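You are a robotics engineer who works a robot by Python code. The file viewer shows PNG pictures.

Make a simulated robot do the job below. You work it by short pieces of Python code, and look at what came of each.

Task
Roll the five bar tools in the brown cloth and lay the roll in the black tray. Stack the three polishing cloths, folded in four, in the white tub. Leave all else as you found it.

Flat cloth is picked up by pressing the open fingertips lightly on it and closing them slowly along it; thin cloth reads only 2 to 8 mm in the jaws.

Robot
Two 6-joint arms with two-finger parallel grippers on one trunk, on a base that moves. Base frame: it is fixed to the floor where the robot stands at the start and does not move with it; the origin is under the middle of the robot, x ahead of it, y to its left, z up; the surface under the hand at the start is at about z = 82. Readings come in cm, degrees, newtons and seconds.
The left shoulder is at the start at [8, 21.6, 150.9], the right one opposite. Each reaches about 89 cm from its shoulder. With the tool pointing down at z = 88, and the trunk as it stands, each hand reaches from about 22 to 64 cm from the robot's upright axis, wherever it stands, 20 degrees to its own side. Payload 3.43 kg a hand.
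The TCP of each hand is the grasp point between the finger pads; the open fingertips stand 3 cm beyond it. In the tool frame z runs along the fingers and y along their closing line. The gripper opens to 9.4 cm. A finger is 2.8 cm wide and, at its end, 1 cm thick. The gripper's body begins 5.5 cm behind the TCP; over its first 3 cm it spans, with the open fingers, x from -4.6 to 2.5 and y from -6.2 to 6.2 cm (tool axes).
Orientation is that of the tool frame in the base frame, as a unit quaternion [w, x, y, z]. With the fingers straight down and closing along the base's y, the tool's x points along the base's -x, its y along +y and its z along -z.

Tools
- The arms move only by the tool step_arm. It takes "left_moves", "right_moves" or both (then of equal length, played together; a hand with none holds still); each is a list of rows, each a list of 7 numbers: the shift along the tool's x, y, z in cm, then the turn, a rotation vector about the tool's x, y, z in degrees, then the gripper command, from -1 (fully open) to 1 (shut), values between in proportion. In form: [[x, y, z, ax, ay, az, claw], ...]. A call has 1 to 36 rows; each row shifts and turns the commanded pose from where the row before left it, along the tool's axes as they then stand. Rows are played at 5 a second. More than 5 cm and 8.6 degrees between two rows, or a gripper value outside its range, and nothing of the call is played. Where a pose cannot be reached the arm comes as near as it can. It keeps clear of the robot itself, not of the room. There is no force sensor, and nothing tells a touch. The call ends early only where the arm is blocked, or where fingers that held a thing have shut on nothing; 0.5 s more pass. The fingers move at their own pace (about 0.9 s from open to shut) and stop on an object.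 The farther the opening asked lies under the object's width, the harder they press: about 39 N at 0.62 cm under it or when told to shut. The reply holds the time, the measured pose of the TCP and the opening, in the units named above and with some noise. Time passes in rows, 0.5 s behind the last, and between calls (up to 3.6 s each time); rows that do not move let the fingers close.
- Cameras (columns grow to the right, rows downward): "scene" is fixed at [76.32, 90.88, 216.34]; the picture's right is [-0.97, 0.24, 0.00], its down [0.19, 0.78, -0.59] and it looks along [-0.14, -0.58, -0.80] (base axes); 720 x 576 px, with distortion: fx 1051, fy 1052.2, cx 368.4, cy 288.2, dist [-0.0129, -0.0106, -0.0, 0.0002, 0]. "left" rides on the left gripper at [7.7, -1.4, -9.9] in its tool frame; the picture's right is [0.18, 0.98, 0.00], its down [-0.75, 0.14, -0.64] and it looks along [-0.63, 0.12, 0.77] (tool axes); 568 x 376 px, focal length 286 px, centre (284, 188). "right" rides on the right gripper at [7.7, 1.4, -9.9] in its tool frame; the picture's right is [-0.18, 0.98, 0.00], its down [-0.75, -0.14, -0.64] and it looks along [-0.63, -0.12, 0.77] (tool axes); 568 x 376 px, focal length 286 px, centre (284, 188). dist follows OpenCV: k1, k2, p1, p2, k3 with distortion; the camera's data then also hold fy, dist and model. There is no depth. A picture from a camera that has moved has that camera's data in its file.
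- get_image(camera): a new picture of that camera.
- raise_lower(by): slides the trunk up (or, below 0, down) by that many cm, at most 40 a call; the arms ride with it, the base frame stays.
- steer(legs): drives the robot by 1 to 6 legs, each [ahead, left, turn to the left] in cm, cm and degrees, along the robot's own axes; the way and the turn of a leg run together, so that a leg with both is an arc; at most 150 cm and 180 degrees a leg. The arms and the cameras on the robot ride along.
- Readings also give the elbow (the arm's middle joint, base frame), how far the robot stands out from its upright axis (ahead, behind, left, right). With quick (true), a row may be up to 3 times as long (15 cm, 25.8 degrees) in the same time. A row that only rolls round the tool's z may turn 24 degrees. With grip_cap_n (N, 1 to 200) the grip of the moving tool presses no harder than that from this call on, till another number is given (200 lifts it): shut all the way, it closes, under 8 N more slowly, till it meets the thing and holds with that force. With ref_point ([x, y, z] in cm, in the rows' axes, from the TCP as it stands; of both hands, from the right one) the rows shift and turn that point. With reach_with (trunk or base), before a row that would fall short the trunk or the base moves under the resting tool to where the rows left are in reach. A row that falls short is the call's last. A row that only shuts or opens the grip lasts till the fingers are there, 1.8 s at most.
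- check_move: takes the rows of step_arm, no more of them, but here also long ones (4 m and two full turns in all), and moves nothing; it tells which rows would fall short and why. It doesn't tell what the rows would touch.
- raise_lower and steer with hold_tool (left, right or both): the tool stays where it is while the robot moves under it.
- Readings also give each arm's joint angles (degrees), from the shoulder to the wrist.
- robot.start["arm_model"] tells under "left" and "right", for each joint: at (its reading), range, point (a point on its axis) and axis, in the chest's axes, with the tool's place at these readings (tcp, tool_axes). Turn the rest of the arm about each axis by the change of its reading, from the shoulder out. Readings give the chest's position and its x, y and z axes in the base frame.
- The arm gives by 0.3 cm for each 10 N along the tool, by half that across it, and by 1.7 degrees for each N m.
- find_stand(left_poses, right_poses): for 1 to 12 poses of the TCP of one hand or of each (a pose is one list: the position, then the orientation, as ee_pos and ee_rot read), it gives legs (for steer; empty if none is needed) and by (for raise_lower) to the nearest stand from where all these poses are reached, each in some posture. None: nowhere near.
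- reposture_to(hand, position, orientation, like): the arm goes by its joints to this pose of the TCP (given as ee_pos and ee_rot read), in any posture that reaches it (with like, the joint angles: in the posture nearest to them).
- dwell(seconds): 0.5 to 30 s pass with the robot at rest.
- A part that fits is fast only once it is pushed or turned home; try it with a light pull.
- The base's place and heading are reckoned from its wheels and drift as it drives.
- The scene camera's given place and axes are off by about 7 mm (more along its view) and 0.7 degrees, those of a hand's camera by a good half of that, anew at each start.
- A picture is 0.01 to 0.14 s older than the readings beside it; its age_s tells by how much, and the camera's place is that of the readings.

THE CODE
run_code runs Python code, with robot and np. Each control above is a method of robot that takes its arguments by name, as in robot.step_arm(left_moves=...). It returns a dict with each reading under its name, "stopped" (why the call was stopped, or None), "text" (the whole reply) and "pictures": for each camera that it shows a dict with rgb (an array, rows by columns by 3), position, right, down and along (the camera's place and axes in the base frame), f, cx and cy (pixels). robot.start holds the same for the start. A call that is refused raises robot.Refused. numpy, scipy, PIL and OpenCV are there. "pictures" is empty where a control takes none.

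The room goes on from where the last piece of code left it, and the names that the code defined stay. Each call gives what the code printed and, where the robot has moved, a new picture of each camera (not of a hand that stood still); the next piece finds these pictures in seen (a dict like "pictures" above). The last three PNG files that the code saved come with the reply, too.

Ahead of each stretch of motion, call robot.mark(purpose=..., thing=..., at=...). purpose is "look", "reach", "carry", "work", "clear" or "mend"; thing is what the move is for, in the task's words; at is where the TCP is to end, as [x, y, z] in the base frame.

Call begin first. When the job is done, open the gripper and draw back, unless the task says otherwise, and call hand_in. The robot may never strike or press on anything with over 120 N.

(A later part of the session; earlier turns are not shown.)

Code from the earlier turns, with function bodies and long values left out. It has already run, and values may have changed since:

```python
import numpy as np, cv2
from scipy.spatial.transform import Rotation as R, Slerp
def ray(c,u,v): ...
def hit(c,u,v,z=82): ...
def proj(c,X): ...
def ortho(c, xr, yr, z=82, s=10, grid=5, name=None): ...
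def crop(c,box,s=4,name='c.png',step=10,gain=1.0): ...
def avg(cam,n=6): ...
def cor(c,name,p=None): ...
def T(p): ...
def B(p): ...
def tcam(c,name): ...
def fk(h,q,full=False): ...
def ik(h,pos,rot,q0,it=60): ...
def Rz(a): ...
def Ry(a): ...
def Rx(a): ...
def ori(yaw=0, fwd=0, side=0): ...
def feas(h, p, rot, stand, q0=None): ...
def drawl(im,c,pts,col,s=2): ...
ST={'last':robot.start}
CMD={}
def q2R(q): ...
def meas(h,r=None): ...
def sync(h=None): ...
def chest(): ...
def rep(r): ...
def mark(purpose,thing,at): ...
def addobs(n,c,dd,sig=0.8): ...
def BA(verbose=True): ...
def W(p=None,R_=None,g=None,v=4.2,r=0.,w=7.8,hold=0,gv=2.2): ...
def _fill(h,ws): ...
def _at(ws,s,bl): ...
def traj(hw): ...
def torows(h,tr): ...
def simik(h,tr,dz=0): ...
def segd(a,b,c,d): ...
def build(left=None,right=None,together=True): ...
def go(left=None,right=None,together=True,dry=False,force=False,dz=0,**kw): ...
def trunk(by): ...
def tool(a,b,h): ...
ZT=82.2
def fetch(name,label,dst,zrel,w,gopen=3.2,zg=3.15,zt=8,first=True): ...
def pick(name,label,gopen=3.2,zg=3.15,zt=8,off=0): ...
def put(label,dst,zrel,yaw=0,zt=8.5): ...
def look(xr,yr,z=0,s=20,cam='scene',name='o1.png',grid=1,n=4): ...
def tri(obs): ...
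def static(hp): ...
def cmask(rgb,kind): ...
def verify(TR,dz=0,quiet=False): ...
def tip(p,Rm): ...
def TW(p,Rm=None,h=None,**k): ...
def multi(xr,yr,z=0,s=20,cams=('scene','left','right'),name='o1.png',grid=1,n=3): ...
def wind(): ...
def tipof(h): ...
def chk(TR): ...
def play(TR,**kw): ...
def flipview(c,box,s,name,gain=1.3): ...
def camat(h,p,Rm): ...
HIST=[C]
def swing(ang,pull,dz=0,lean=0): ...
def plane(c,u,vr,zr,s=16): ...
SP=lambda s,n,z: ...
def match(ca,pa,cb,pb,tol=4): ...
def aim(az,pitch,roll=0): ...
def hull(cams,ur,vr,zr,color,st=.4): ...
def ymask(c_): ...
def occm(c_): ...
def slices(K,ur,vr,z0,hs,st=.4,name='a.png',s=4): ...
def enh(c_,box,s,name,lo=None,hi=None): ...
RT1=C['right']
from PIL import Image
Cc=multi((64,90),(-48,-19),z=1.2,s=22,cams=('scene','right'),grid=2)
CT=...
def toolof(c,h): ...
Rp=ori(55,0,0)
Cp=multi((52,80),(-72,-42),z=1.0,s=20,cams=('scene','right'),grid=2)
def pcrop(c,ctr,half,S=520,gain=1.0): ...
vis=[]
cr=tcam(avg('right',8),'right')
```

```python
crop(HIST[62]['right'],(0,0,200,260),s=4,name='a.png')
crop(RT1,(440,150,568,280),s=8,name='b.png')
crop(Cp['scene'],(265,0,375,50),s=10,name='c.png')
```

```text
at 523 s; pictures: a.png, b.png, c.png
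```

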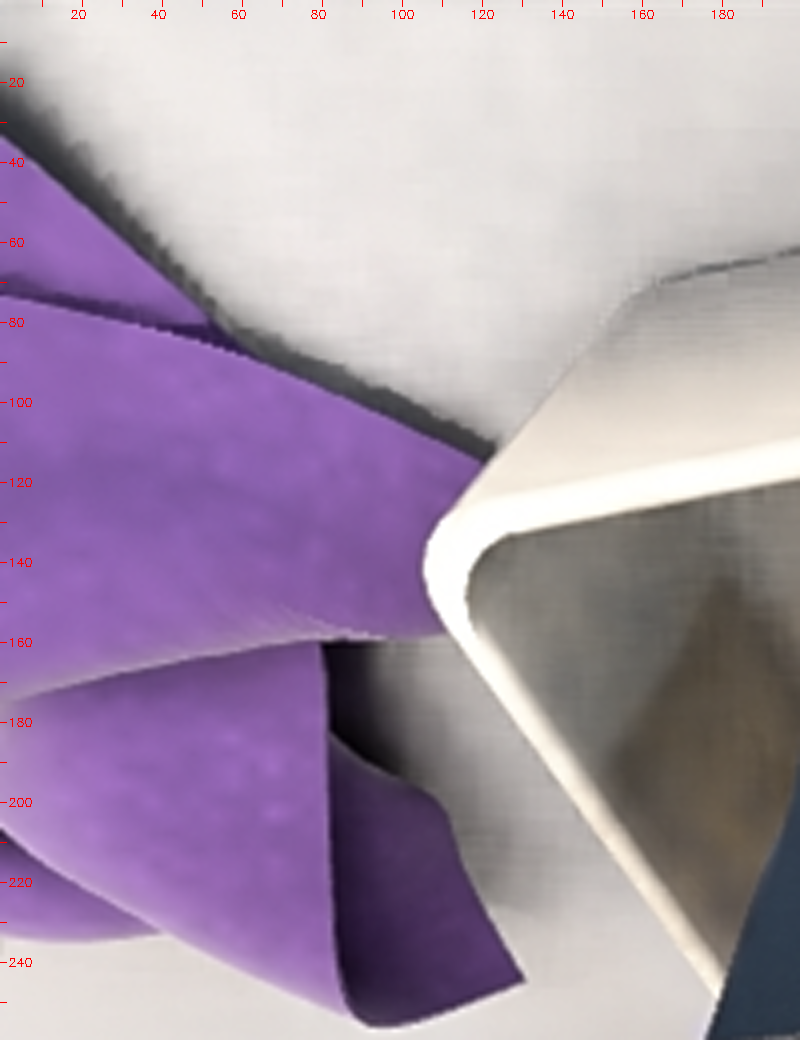

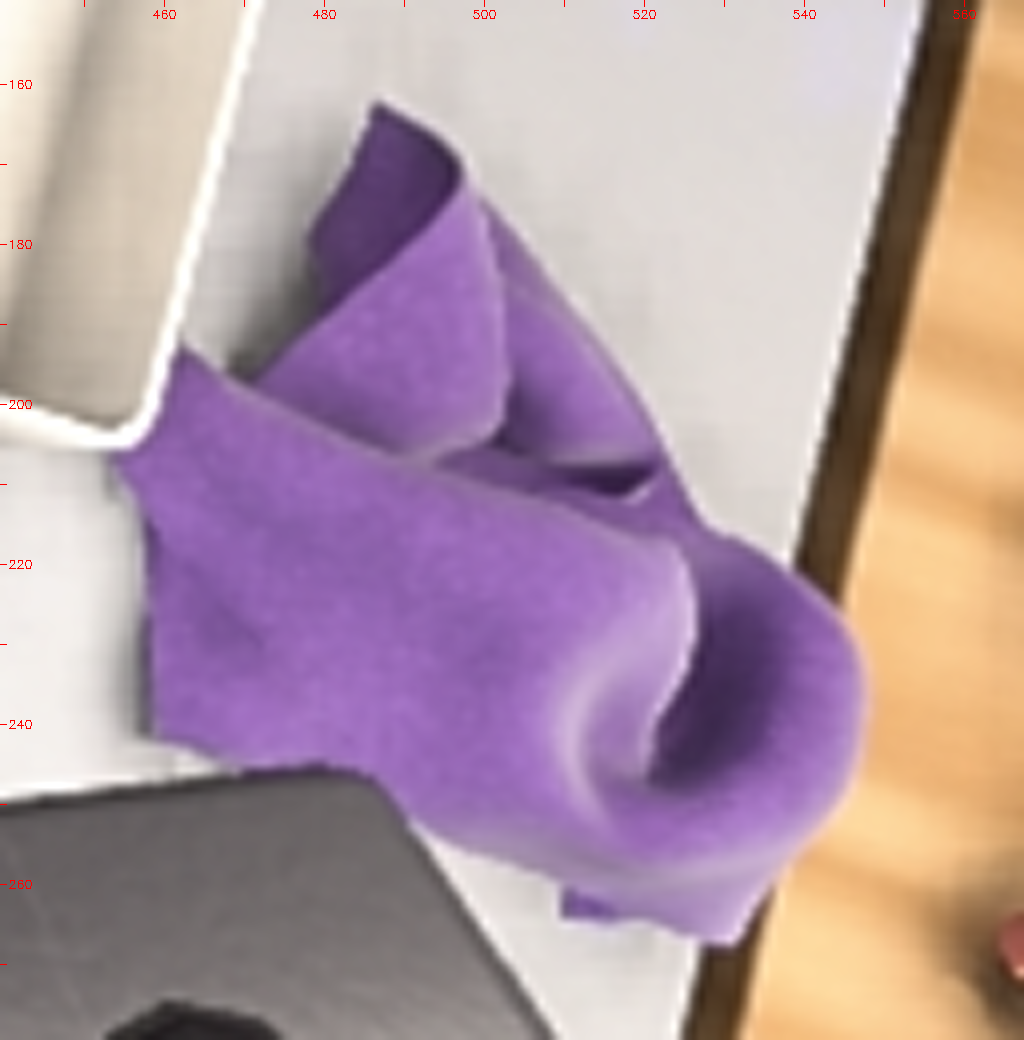

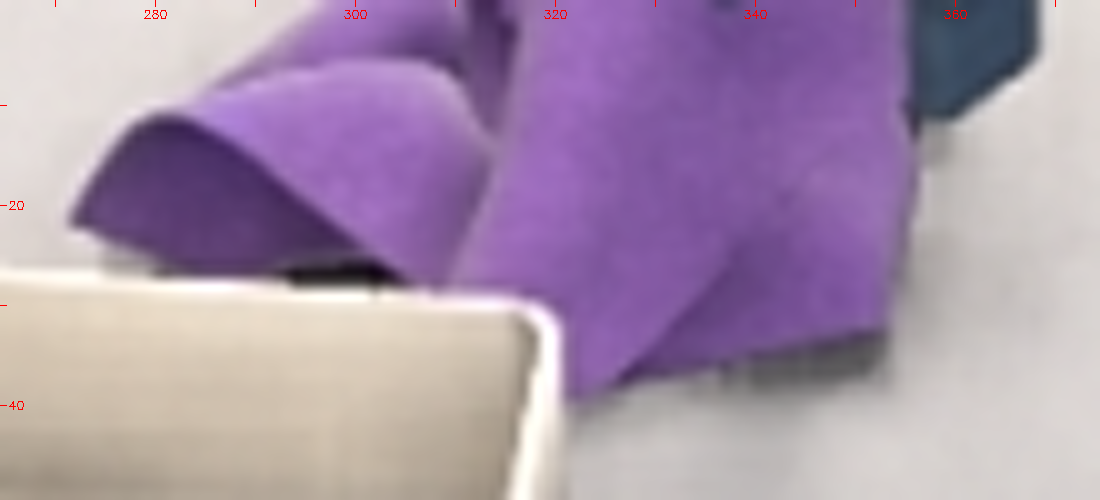

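```python
Rp=ori(10,0,0)
mark('reach','purple polishing cloth',tip((68.3,-50.6,ZT+6.5),Rp))
r=go(right=[TW((68.3,-50.6,ZT+6.5),Rp,g=3.9,v=3)])
Cq=multi((58,80),(-64,-42),z=0.7,s=26,cams=('right',),grid=1,n=6)
crop(Cq['right'],(120,0,420,240),s=4,name='d.png')
```

```text
t=525.3 stopped=None chest=141.3
 left [51.25 11.23 98.68] z[ 0.26 -0.41 -0.88] gap 4.03 err [ 0.02  0.01 -0.15] 0.2deg q[2, -10, 0, 128, 25, -102, 40]
 right [ 68.34 -50.51  91.68] z[ 0.    0.01 -1.  ] gap 4.08 err [ 0.04  0.09 -0.02] 0.4deg q[27, 36, 0, 57, 0, -93, -38]
at 525 s; pictures: scene, right, o1.png, d.png
```

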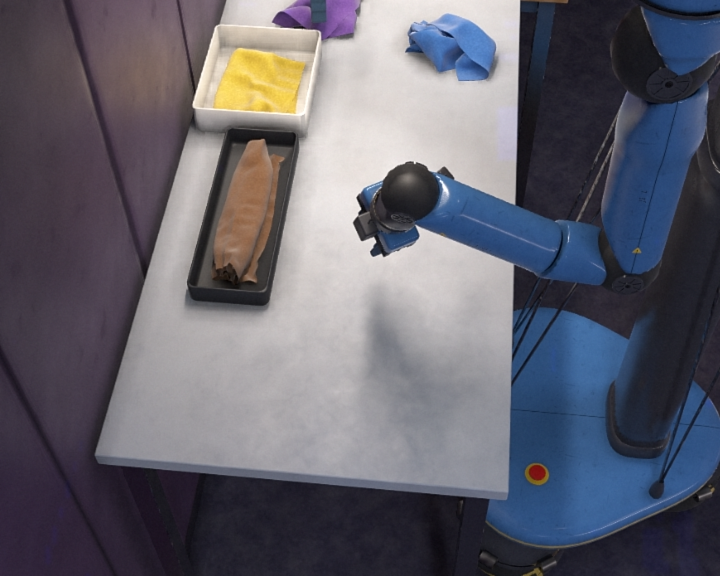

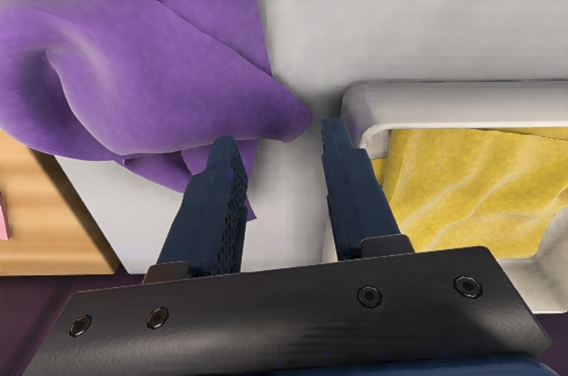

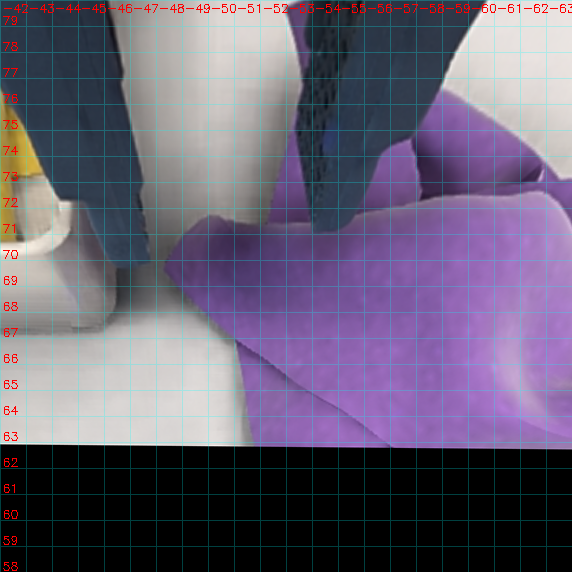

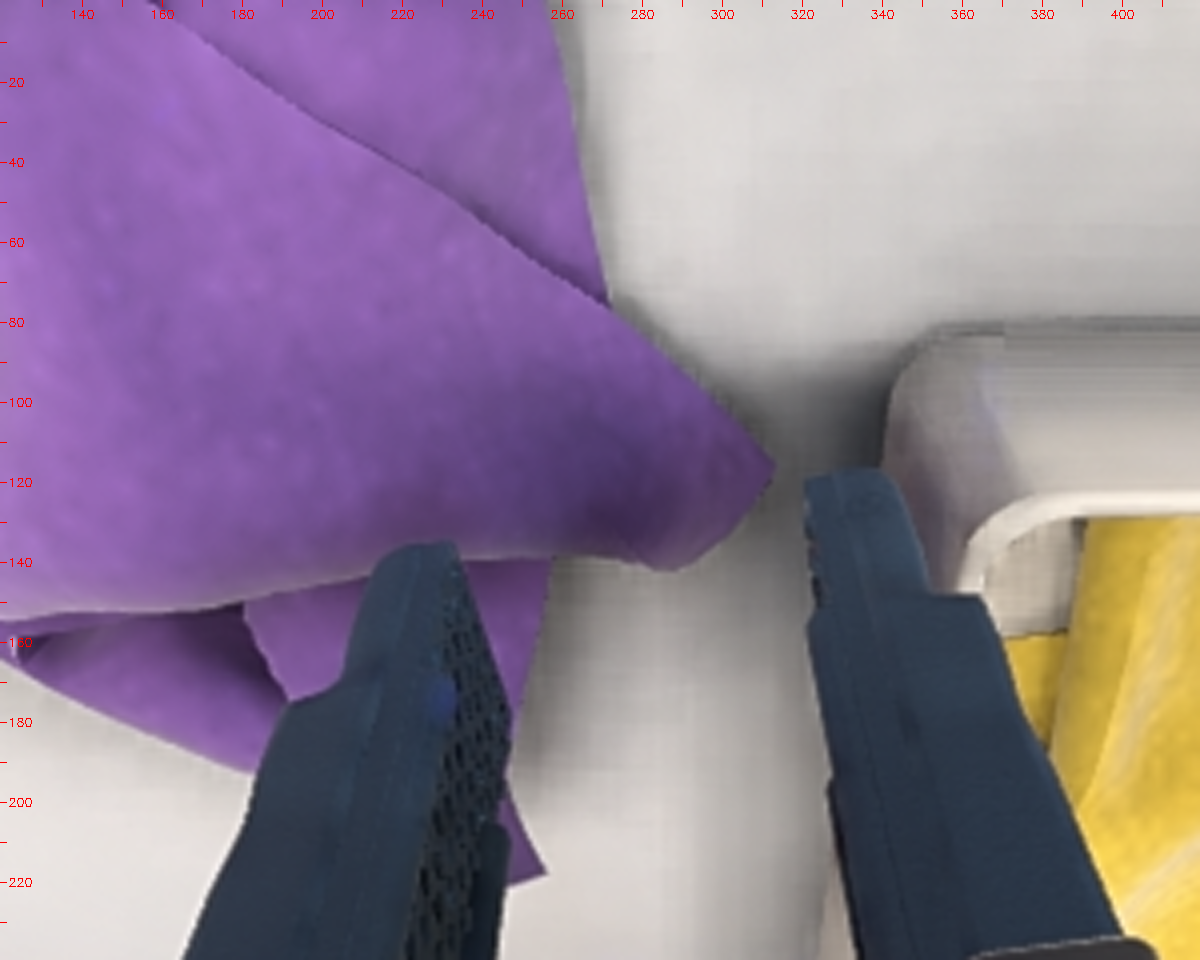

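```python
c1=Cq['right']; c0=Cp['right']
def t3(*obs):
    x,res=tri(list(obs)); print((x-[0,0,ZT]).round(2),res); return x
t3((c1,(313,116)),(c0,(244.5,167)))
t3((c1,(288,142)),(RT1,(462,192.5)))
t3((c1,(256,218)),(c0,(146,202)),(HIST[62]['right'],(130.5,244.5)),(RT1,(486.5,162)))
t3((c1,(271,76)),(c0,(239,126)))
t3((c0,(270,75)),(RT1,(458.5,242)),(Cp['scene'],(353,32.5)))
# fingertip footprints in the picture
im=np.clip(c1['rgb']*1.2,0,255).astype(np.uint8); im=cv2.resize(im,None,fx=3,fy=3,interpolation=cv2.INTER_CUBIC)
def foot(im,c,ctr,Rm,g,s=3,col=(0,255,0)):
    for sg in(-1,1):
        pts=np.array([np.array(ctr)+Rm@[a,sg*b,0] for a,b in((-1.4,g/2),(1.4,g/2),(1.4,g/2+1),(-1.4,g/2+1))])
        cv2.polylines(im,[((proj(c,pts)+.5)*s).astype(np.int32)],True,col,1)
foot(im,c1,(69.0,-50.6,ZT+.5),ori(10,0,0),3.9)
Image.fromarray(im[0:700,400:1300]).save('d.png')
```

```text
[ 69.29 -48.38   1.4 ] [[0.1, -0.3], [-0.2, 0.1]]
[ 71.31 -49.96   0.96] [[1.1, -2.9], [1.0, -0.8]]
[ 78.19 -52.62   2.08] [[1.8, -1.0], [0.6, -0.8], [0.8, -1.2], [2.0, -0.5]]
[ 66.78 -51.08   0.95] [[0.3, -0.6], [-0.4, 0.2]]
[ 61.97 -51.94   0.99] [[1.8, -0.3], [1.8, -0.6], [0.5, 1.0]]
at 525 s; pictures: d.png
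```

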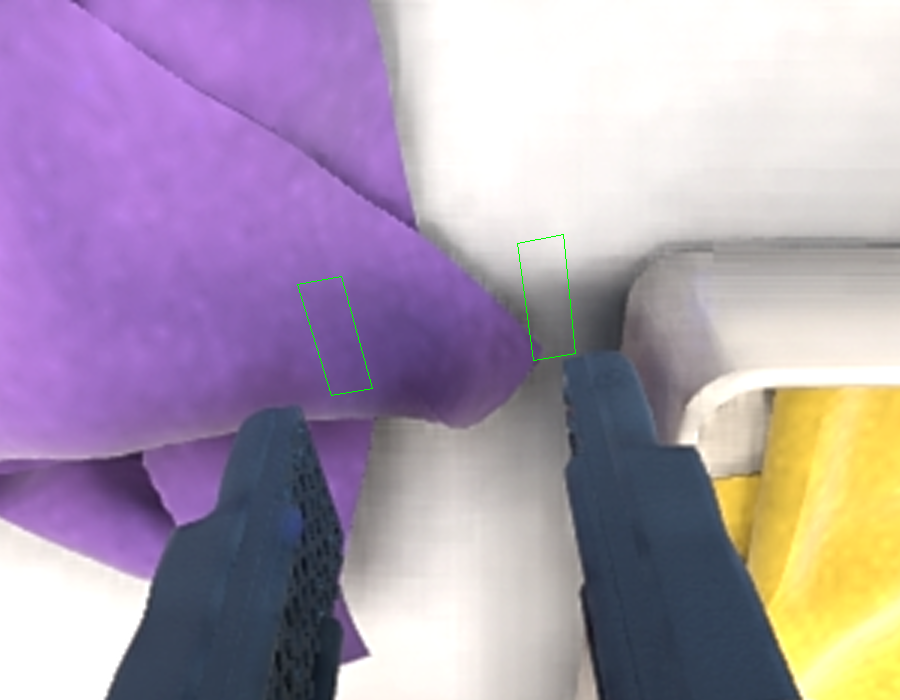

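```python
Rp=ori(88,0,0)
mark('reach','purple polishing cloth',tip((69.2,-49.7,ZT+.3),Rp))
r=go(right=[TW((69.2,-49.7,ZT+3.5),Rp,g=5.6,v=2,w=8.4,r=.8),TW((69.2,-49.7,ZT+.3),Rp,v=1.2)])
c2=tcam(avg('right',4),'right'); crop(c2,(120,0,420,240),s=4,name='d.png',gain=1.2)
```

```text
t=528.2 stopped=None chest=141.3
 left [51.27 11.23 98.67] z[ 0.26 -0.41 -0.88] gap 4.03 err [ 0.05  0.   -0.16] 0.2deg q[2, -10, 0, 128, 25, -102, 40]
 right [ 69.25 -49.58  85.47] z[-0. -0. -1.] gap 5.59 err [ 0.05  0.12 -0.03] 0.2deg q[26, 40, 0, 38, 0, -78, -114]
at 528 s; pictures: scene, right, d.png
```

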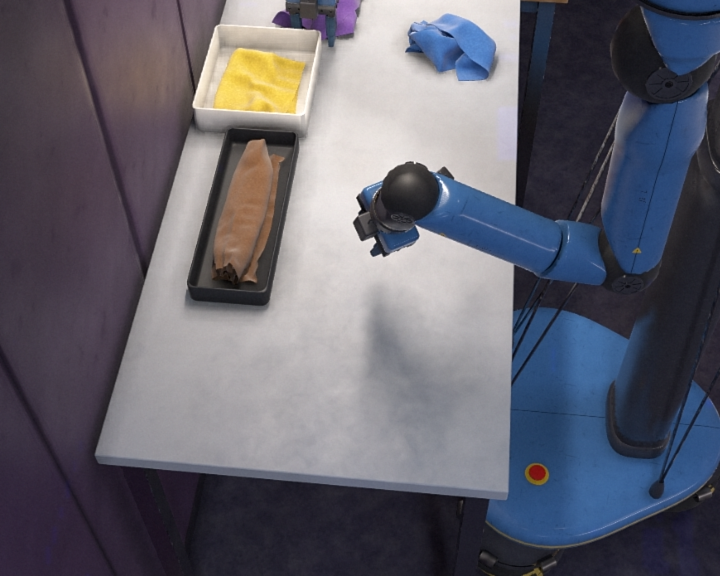

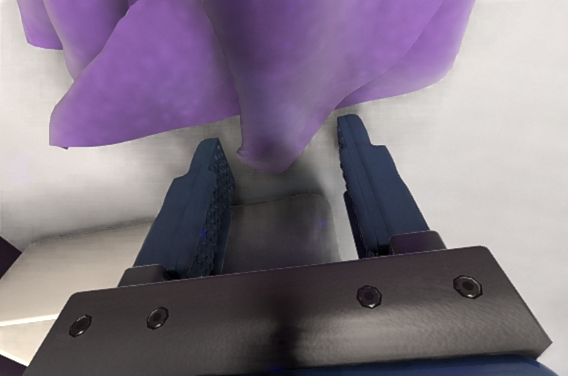

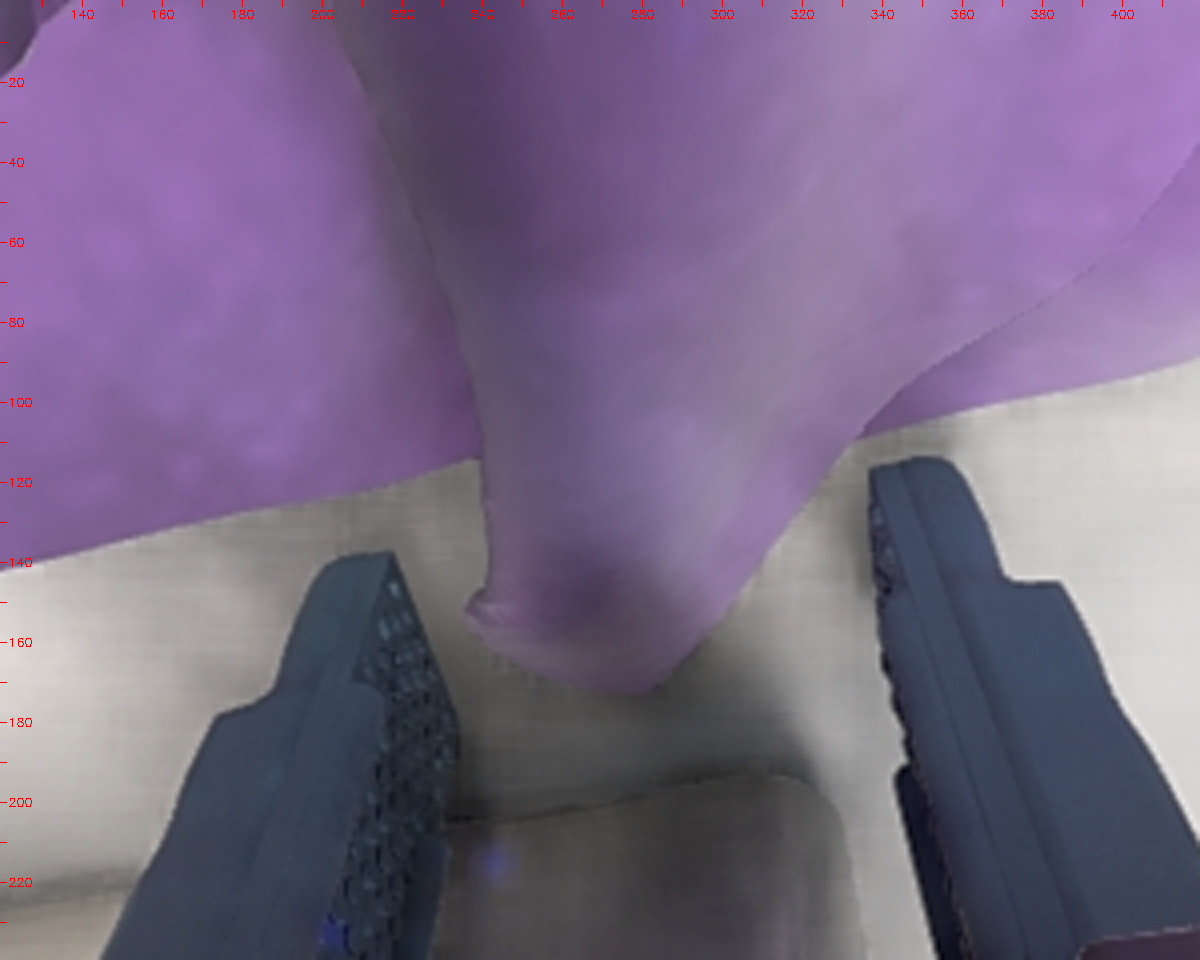

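```python
mark('reach','purple polishing cloth',tip((69.3,-49.9,ZT+.3),Rp))
r=go(right=[TW((69.3,-49.9,ZT+.3),Rp,g=0,gv=1.0,hold=2)])
if r['right_finger_gap']>.08:
    mark('carry','purple polishing cloth',tip((67,-51,ZT+12),Rp))
    r=go(right=[TW((67,-51,ZT+12),Rp,v=2.5)])
```

```text
t=532.0 stopped=None chest=141.3
 left [51.25 11.23 98.68] z[ 0.26 -0.41 -0.88] gap 4.03 err [ 0.02  0.01 -0.15] 0.2deg q[2, -10, 0, 128, 25, -102, 40]
 right [ 69.36 -49.78  85.51] z[-0.  0. -1.] gap 0.31 err [0.06 0.12 0.01] 0.2deg q[26, 41, 0, 37, 0, -78, -114]
t=533.7 stopped=None chest=141.3
 left [51.26 11.24 98.68] z[ 0.26 -0.41 -0.88] gap 4.03 err [ 0.03  0.01 -0.15] 0.2deg q[2, -10, 0, 128, 25, -102, 40]
 right [ 67.05 -50.93  97.18] z[-0.  0. -1.] gap 0.31 err [ 0.05  0.07 -0.02] 0.2deg q[28, 34, 0, 70, 0, -104, -116]
at 534 s; pictures: scene, right
```

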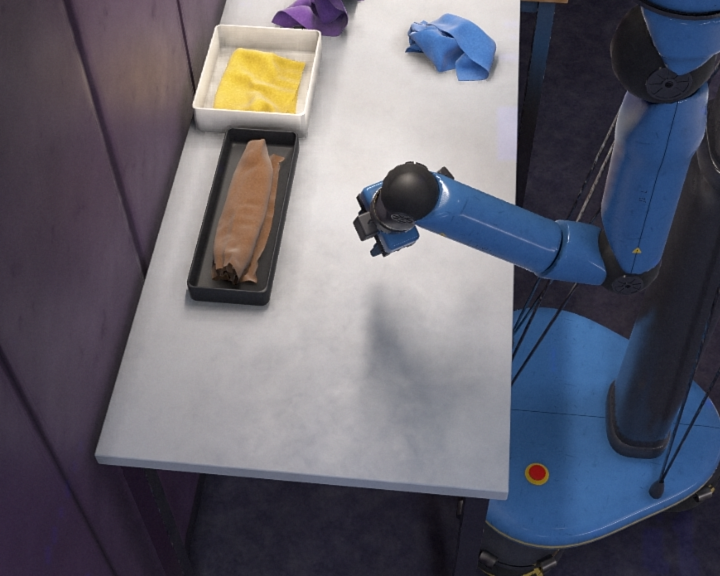

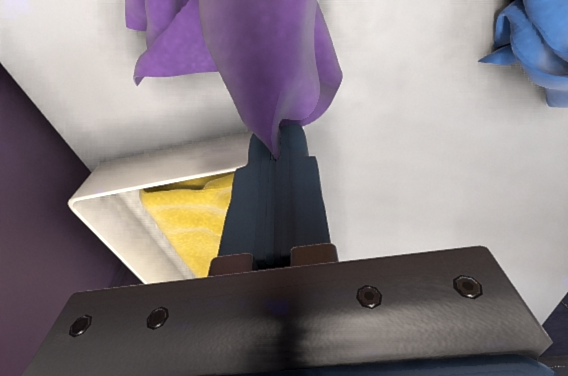

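```python
def rotto(Rm,z):
    z=np.array(z,float); z/=np.linalg.norm(z); a=np.cross(Rm[:,2],z); s=np.linalg.norm(a)
    return R.from_rotvec(a/s*np.arctan2(s,Rm[:,2]@z)).as_matrix()@Rm if s>1e-9 else Rm
R0=CMD['right'][1]
for z in([.6,.53,-.6],[.7,.55,-.4],[.65,.7,-.3]):
  for ch in(141.3,150.8):
    Rh=rotto(R0,z); q,ep,er,pts=feas('right',tip((60,-12,ZT+43),Rh),Rh,(10.7,-3,0,ch),ST['last']['right_joint angles'])
    print(z,ch,np.round(q).astype(int),round(ep,2),round(er,1),Rh[:,0].round(2))
for ch in(141.3,150.8):
  for roll in(0,180):
    Rl=aim(-65,18,roll); q,ep,er,pts=feas('left',tip((54,6,ZT+22),Rl),Rl,(10.7,-3,0,ch),ST['last']['left_joint angles'])
    print('L',ch,roll,np.round(q).astype(int),round(ep,2),round(er,1))
print([ (j['range']) for j in robot.start['arm_model']['right']['joints']] if 'joints' in robot.start['arm_model']['right'] else robot.start['arm_model']['right'])
```

```text
[0.6, 0.53, -0.6] 141.3 [   0   20    0  146   37 -115  -56] 0.25 1.4 [ 0.17 -0.82 -0.55]
[0.6, 0.53, -0.6] 150.8 [  0   4   0 142  32 -99 -68] 0.0 0.0 [ 0.17 -0.82 -0.55]
[0.7, 0.55, -0.4] 141.3 [  3  11   0 147  39 -98 -64] 0.98 1.9 [ 0.26 -0.76 -0.59]
[0.7, 0.55, -0.4] 150.8 [  2  -6   0 142  36 -79 -77] 0.01 0.0 [ 0.26 -0.76 -0.59]
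[0.65, 0.7, -0.3] 141.3 [  8   7   0 145  52 -91 -63] 0.0 0.0 [ 0.33 -0.61 -0.72]
[0.65, 0.7, -0.3] 150.8 [  8  -6   0 137  54 -78 -81] 0.01 0.0 [ 0.33 -0.61 -0.72]
L 141.3 0 [ 17 -13   0 121  70 -88 -70] 0.0 0.0
L 141.3 180 [ 17 -13   0 121  70 -88 110] 0.0 0.0
L 150.8 0 [ 17 -13   0 104  72 -82 -87] 0.0 0.0
L 150.8 180 [ 17 -13   0 104  72 -82  93] 0.0 0.0
{'at': [2.17, 10.67, 0.0, 103.68, -0.01, -114.33, -2.26], 'range': [[-107.0, 107.0], [-66.0, 124.0], [0.0, 0.0], [2.0, 147.0], [-164.0, 164.0], [-115.0, 115.0], [-172.0, 172.0]], 'point': [[7.96, -21.56, 10.21], [7.96, -21.56, 0.02], [9.98, -21.64, -10.66], [18.32, -21.95, -34.91], [29.09, -22.36, -34.08], [48.75, -23.11, -25.17], [48.75, -23.11, -32.17]], 'axis': [[0.0002, 0.0, -1.0], [-0.0379, -0.9993, 0.0], [0.0, 0.0, 0.0], [-0.0379, -0.9993, 0.0], [0.9102, -0.0345, 0.4126], [-0.038, -0.9993, 0.0002], [0.0007, -0.0002, -1.0]], 'slides': [False, False, False, False, False, False, False], 'tcp': [48.76, -23.11, -45.67], 'tool_axes': [[-1.0, -0.0014, -0.0007], [-0.0014, 1.0, -0.0002], [0.0007, -0.0002, -1.0]]}
at 534 s; pictures: none, as the robot has not moved
```

```python
Rh=rotto(R0,[.62,.62,-.48])
mark('carry','purple polishing cloth',tip((59,-12,ZT+43),Rh))
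trunk(9.4)
Rm1=rotto(R0,[.3,.15,-.9]); Rl=aim(-70,18,180)
pl=tipof('left'); Rl0=CMD['left'][1]
from scipy.spatial.transform import Slerp
def sl(Ra,Rb,t): return Slerp([0,1],R.from_matrix([Ra,Rb]))(t).as_matrix()
print(np.degrees(R.from_matrix(Rl@Rl0.T).magnitude()),pl)
TR=go(right=[TW((60,-47,ZT+40),Rm1,v=3.5,r=7),TW((59,-12,ZT+43),Rh,v=3.2)],
      left=[TW((53,10,ZT+23),sl(Rl0,Rl,.35),g=4,r=2),TW((54,8,ZT+22),Rl,g=4.5)],dry=True)
```

```text
t=535.9 stopped=None chest=150.8
 left [ 51.33  11.2  108.03] z[ 0.26 -0.41 -0.88] gap 4.03 err [0. 0. 0.] 0.0deg q[2, -10, 0, 128, 25, -101, 40]
 right [ 67.08 -50.86 106.5 ] z[-0.  0. -1.] gap 0.31 err [0. 0. 0.] 0.0deg q[28, 34, 0, 70, 0, -104, -116]
89.99660079679799 [ 52.1    9.98 105.4 ]
left rows 17 ik miss 0.01cm 0.0deg @0 max dq 5 j6 min -104 j4 min 101 elbow zmin 114 body low 20.3 qend [21, -9, 0, 101, 72, -91, 91]
right rows 17 ik miss 2.47cm 11.9deg @6 max dq 9 j6 min -115 j4 min 75 elbow zmin 114 body low 31.3 qend [4, -1, 0, 142, 42, -90, -72]
arm-arm clearance 27.1 @16
at 536 s; pictures: scene, right, left
```

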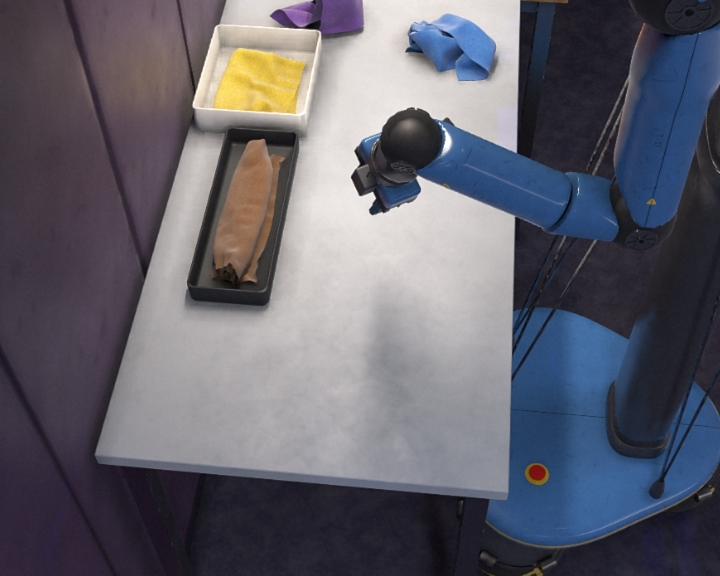

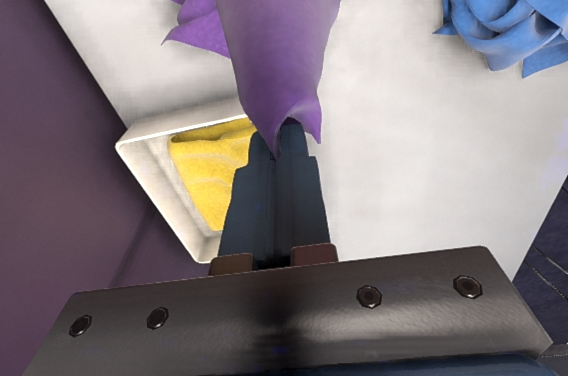

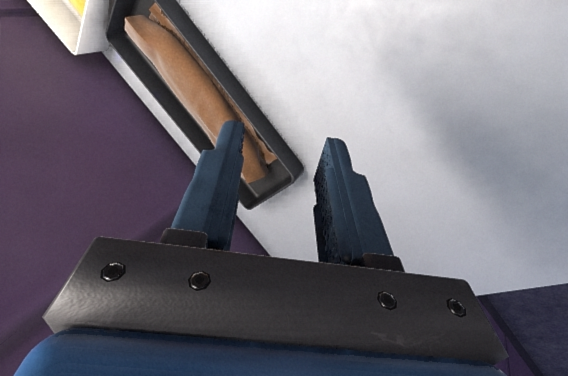

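```python
Rm1=rotto(R0,[.68,.05,-.72])
kw=dict(right=[TW((60,-48,ZT+41),Rm1,v=3.2,r=6),TW((58.5,-12,ZT+43),Rh,v=3.0)],
      left=[TW((53,10,ZT+23),sl(Rl0,Rl,.35),g=4,r=2),TW((54,8,ZT+22),Rl,g=4.5)])
r=go(**kw)
robot.dwell(seconds=1.0)
C1={k:tcam(avg(k,3),k) for k in('scene','left','right')}
crop(C1['scene'],(220,0,520,300),s=3,name='c.png',gain=1.3)
Image.fromarray(np.clip(C1['left']['rgb'],0,255).astype(np.uint8)).resize((1136,752),Image.LANCZOS).save('a.png')
Image.fromarray(np.clip(C1['right']['rgb'],0,255).astype(np.uint8)).resize((1136,752),Image.LANCZOS).save('b.png')
```

```text
t=541.8 stopped=None chest=150.8
 left [ 52.98  10.73 105.18] z[ 0.32 -0.9  -0.31] gap 4.34 err [-0.05  0.05  0.05] 0.2deg q[21, -9, 0, 101, 72, -91, 91]
 right [ 56.49 -13.87 126.61] z[ 0.62  0.62 -0.48] gap 0.31 err [-0.15 -0.01 -0.03] 0.2deg q[4, -2, 0, 143, 42, -91, -72]
at 545 s; pictures: scene, right, left, c.png, a.png, b.png
```

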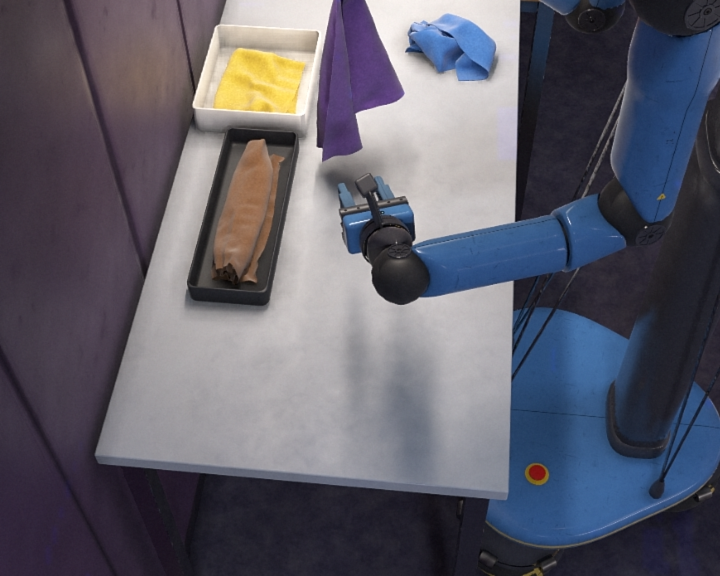

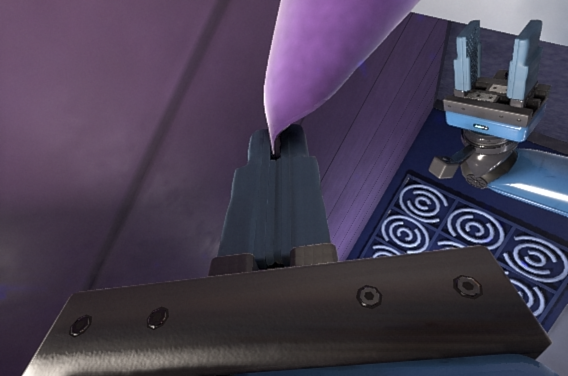

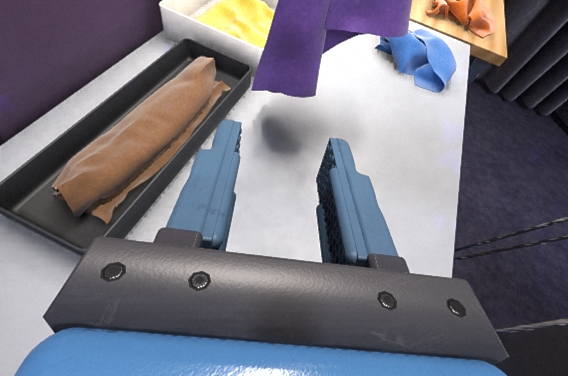

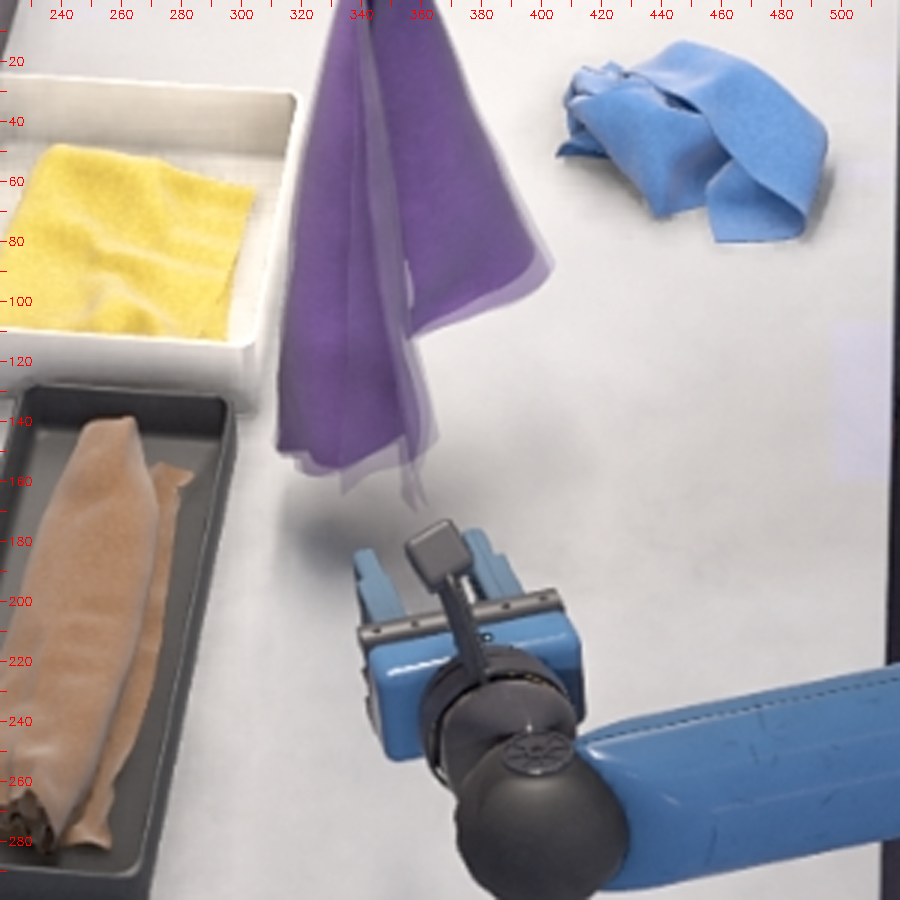

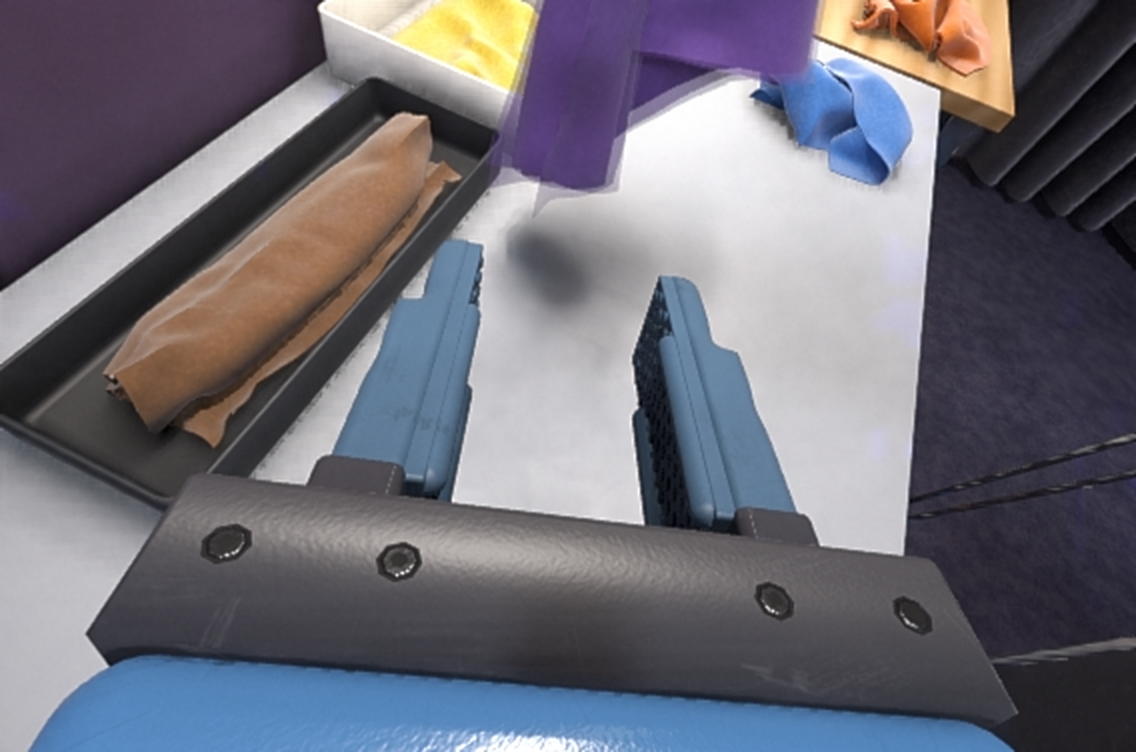

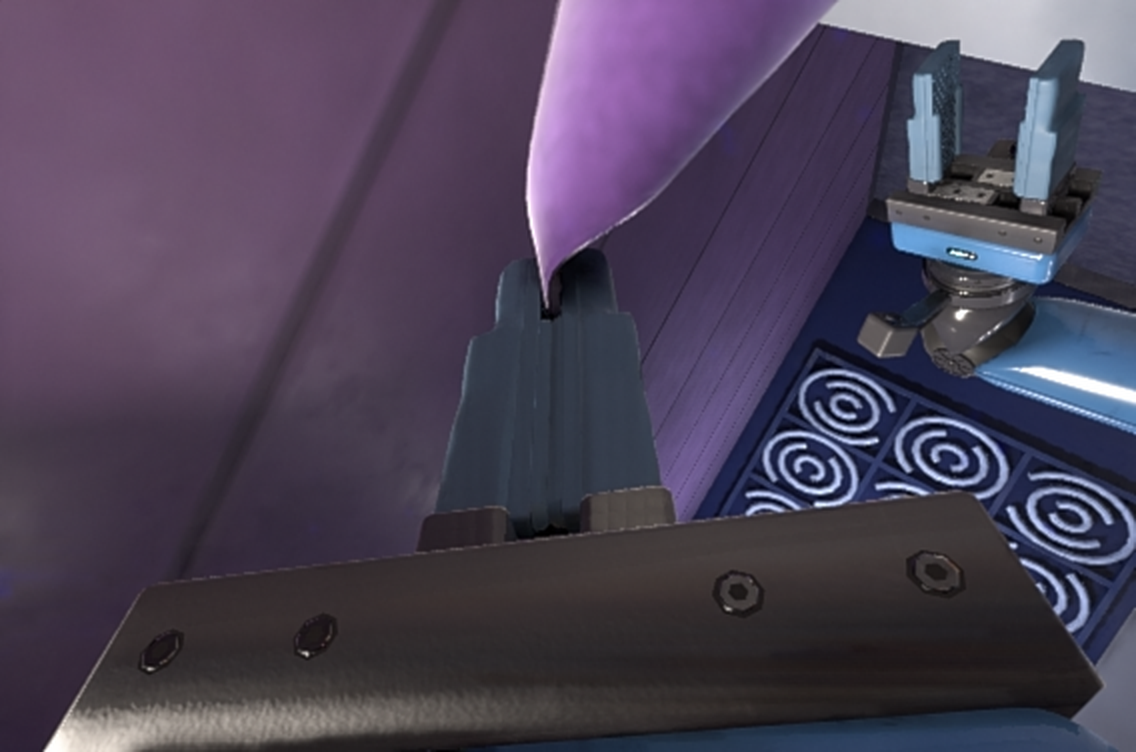

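```python
C1={k:tcam(avg(k,3),k) for k in('scene','left')}
crop(C1['scene'],(280,0,440,200),s=5,name='c.png',gain=1.6)
crop(C1['left'],(200,0,460,140),s=4,name='a.png',gain=1.5)
```

```text
at 550 s; pictures: c.png, a.png
```

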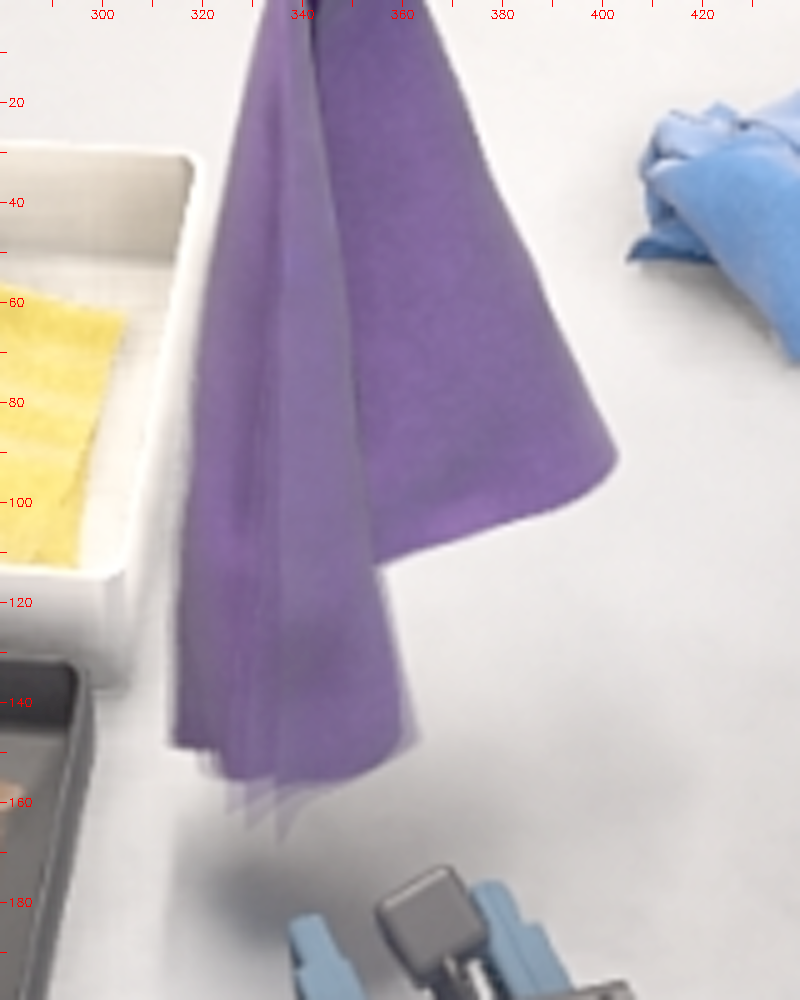

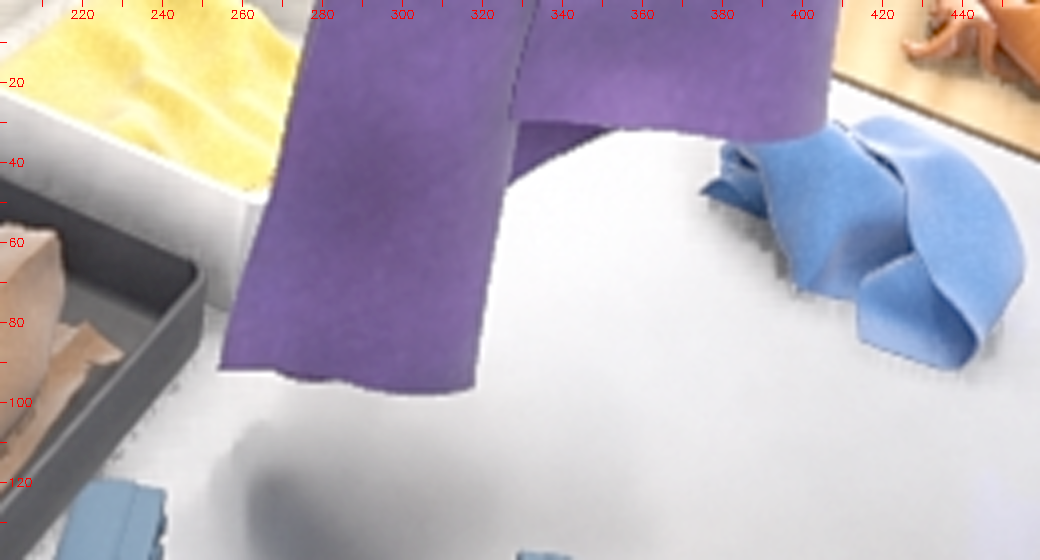

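```python
S=[{k:tcam(avg(k,1),k) for k in('scene','left')} for i in range(4)]
def tile(cs,box,s,gain=1.):
    return np.concatenate([cv2.resize(np.clip(c['rgb'][box[1]:box[3],box[0]:box[2]]*gain,0,255).astype(np.uint8),None,fx=s,fy=s,interpolation=cv2.INTER_CUBIC) for c in cs],1)
Image.fromarray(tile([s_['scene'] for s_ in S],(300,0,420,180),4,1.6)).save('c.png')
Image.fromarray(tile([s_['left'] for s_ in S],(230,0,430,130),2.4,1.5)).save('a.png')
```

```text
at 550 s; pictures: c.png, a.png
```

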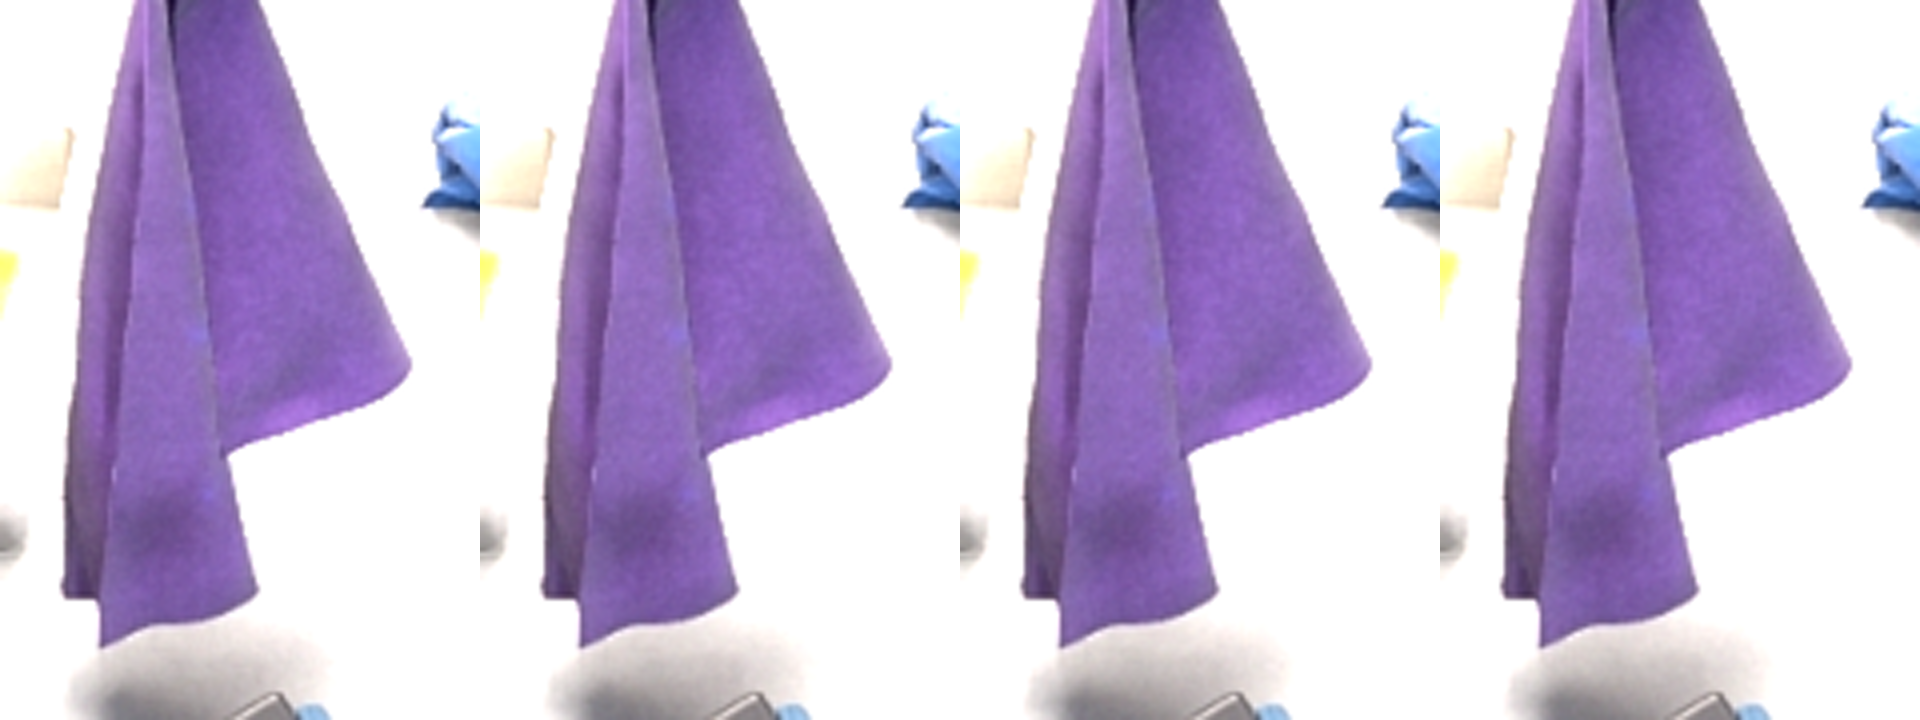

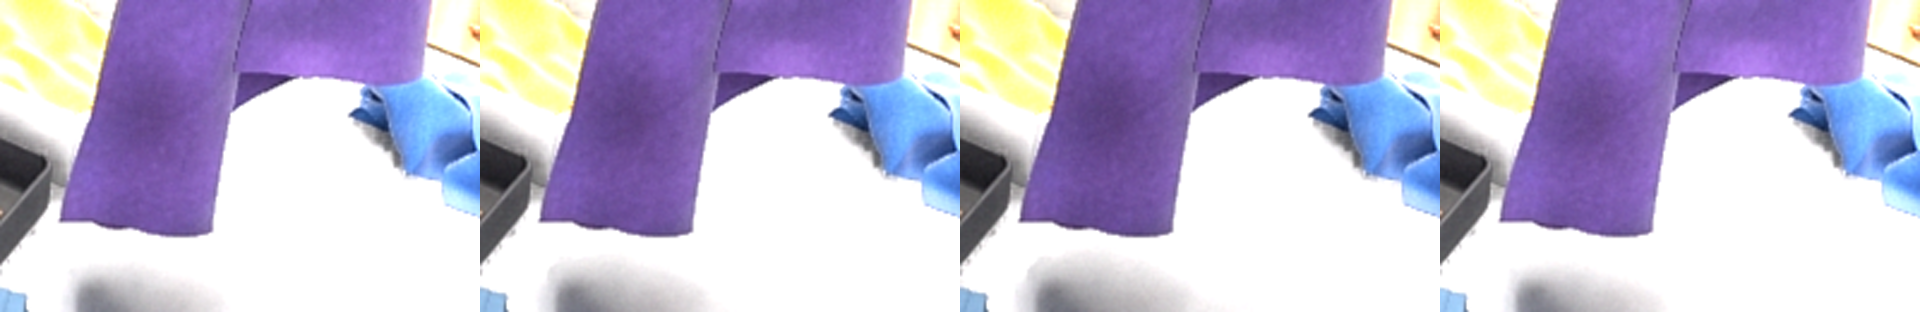

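```python
sc,lc=S[0]['scene'],S[0]['left']
match(sc,{'c':(325,162),'lobeR':(364.5,147),'big':(403,91),'j':(356,114),'lo1':(316,149),'bigm':(380,106)},lc,{'c':(255,92),'lobeR':(318,96),'big':(406,30),'j':(328,30),'lo':(280,95),'bigm':(372,32)},tol=6)
print(tipof('right')-[0,0,ZT])
```

```text
c c [60.9 -4.4 13.9] res 0.3
lobeR lobeR [55.2 -9.5 12.6] res 0.3
big big [ 49.5 -15.4  19.8] res 0.5
j lobeR [ 61.3 -52.8 -21.3] res 3.9
j j [56.3 -9.3 20. ] res 0.1
lo1 c [ 64.3 -13.7   6.3] res 3.4
lo1 lo [ 65.9 -28.3  -6.5] res 4.6
bigm bigm [ 52.6 -10.7  20.6] res 0.5
[ 58.5 -12.   43. ]
at 550 s; pictures: none, as the robot has not moved
```

```python
cn=np.array([60.9,-4.4,ZT+13.9]); a_=np.array([-.08,-.25,.96]); b_=np.array([-.735,-.657,-.168])
gp=cn+2.4*b_+1.0*a_
for az in(-100,-110,-120):
  for pit in(20,28,35):
    Rl=aim(az,pit,180); o=[]
    for back in(0,6):
        q,ep,er,pts=feas('left',tip(gp-back*Rl[:,2],Rl),Rl,(10.7,-3,0,150.8),ST['last']['left_joint angles']); o.append((np.round(q).astype(int).tolist(),round(ep,2),round(er,1)))
    print(az,pit,o)
```

```text
-100 20 [([-4, 19, 0, 54, 69, -90, 72], np.float64(0.0), np.float64(0.0)), ([3, 19, 0, 58, 67, -97, 73], np.float64(0.01), np.float64(0.0))]
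-100 28 [([-6, 16, 0, 64, 62, -89, 79], np.float64(0.0), np.float64(0.0)), ([1, 16, 0, 69, 61, -97, 80], np.float64(0.0), np.float64(0.0))]
-100 35 [([-8, 15, 0, 70, 55, -89, 84], np.float64(0.0), np.float64(0.0)), ([-1, 15, 0, 76, 55, -98, 86], np.float64(0.0), np.float64(0.0))]
-110 20 [([-5, 28, 0, 38, 66, -95, 63], np.float64(0.0), np.float64(0.0)), ([1, 30, 0, 39, 63, -102, 63], np.float64(0.0), np.float64(0.0))]
-110 28 [([-6, 24, 0, 52, 59, -95, 71], np.float64(0.0), np.float64(0.0)), ([0, 25, 0, 55, 58, -102, 72], np.float64(0.01), np.float64(0.0))]
-110 35 [([-8, 21, 0, 61, 54, -95, 76], np.float64(0.01), np.float64(0.0)), ([-2, 22, 0, 65, 53, -103, 78], np.float64(0.0), np.float64(0.0))]
-120 20 [([-6, 43, 0, 11, 60, -96, 48], np.float64(0.82), np.float64(0.4)), ([-1, 46, 0, 11, 56, -101, 48], np.float64(1.28), np.float64(0.8))]
-120 28 [([-8, 33, 0, 36, 56, -98, 61], np.float64(0.0), np.float64(0.0)), ([-2, 36, 0, 36, 54, -104, 61], np.float64(0.0), np.float64(0.0))]
-120 35 [([-9, 28, 0, 49, 51, -99, 68], np.float64(0.0), np.float64(0.0)), ([-4, 31, 0, 52, 50, -106, 68], np.float64(0.0), np.float64(0.0))]
at 550 s; pictures: none, as the robot has not moved
```

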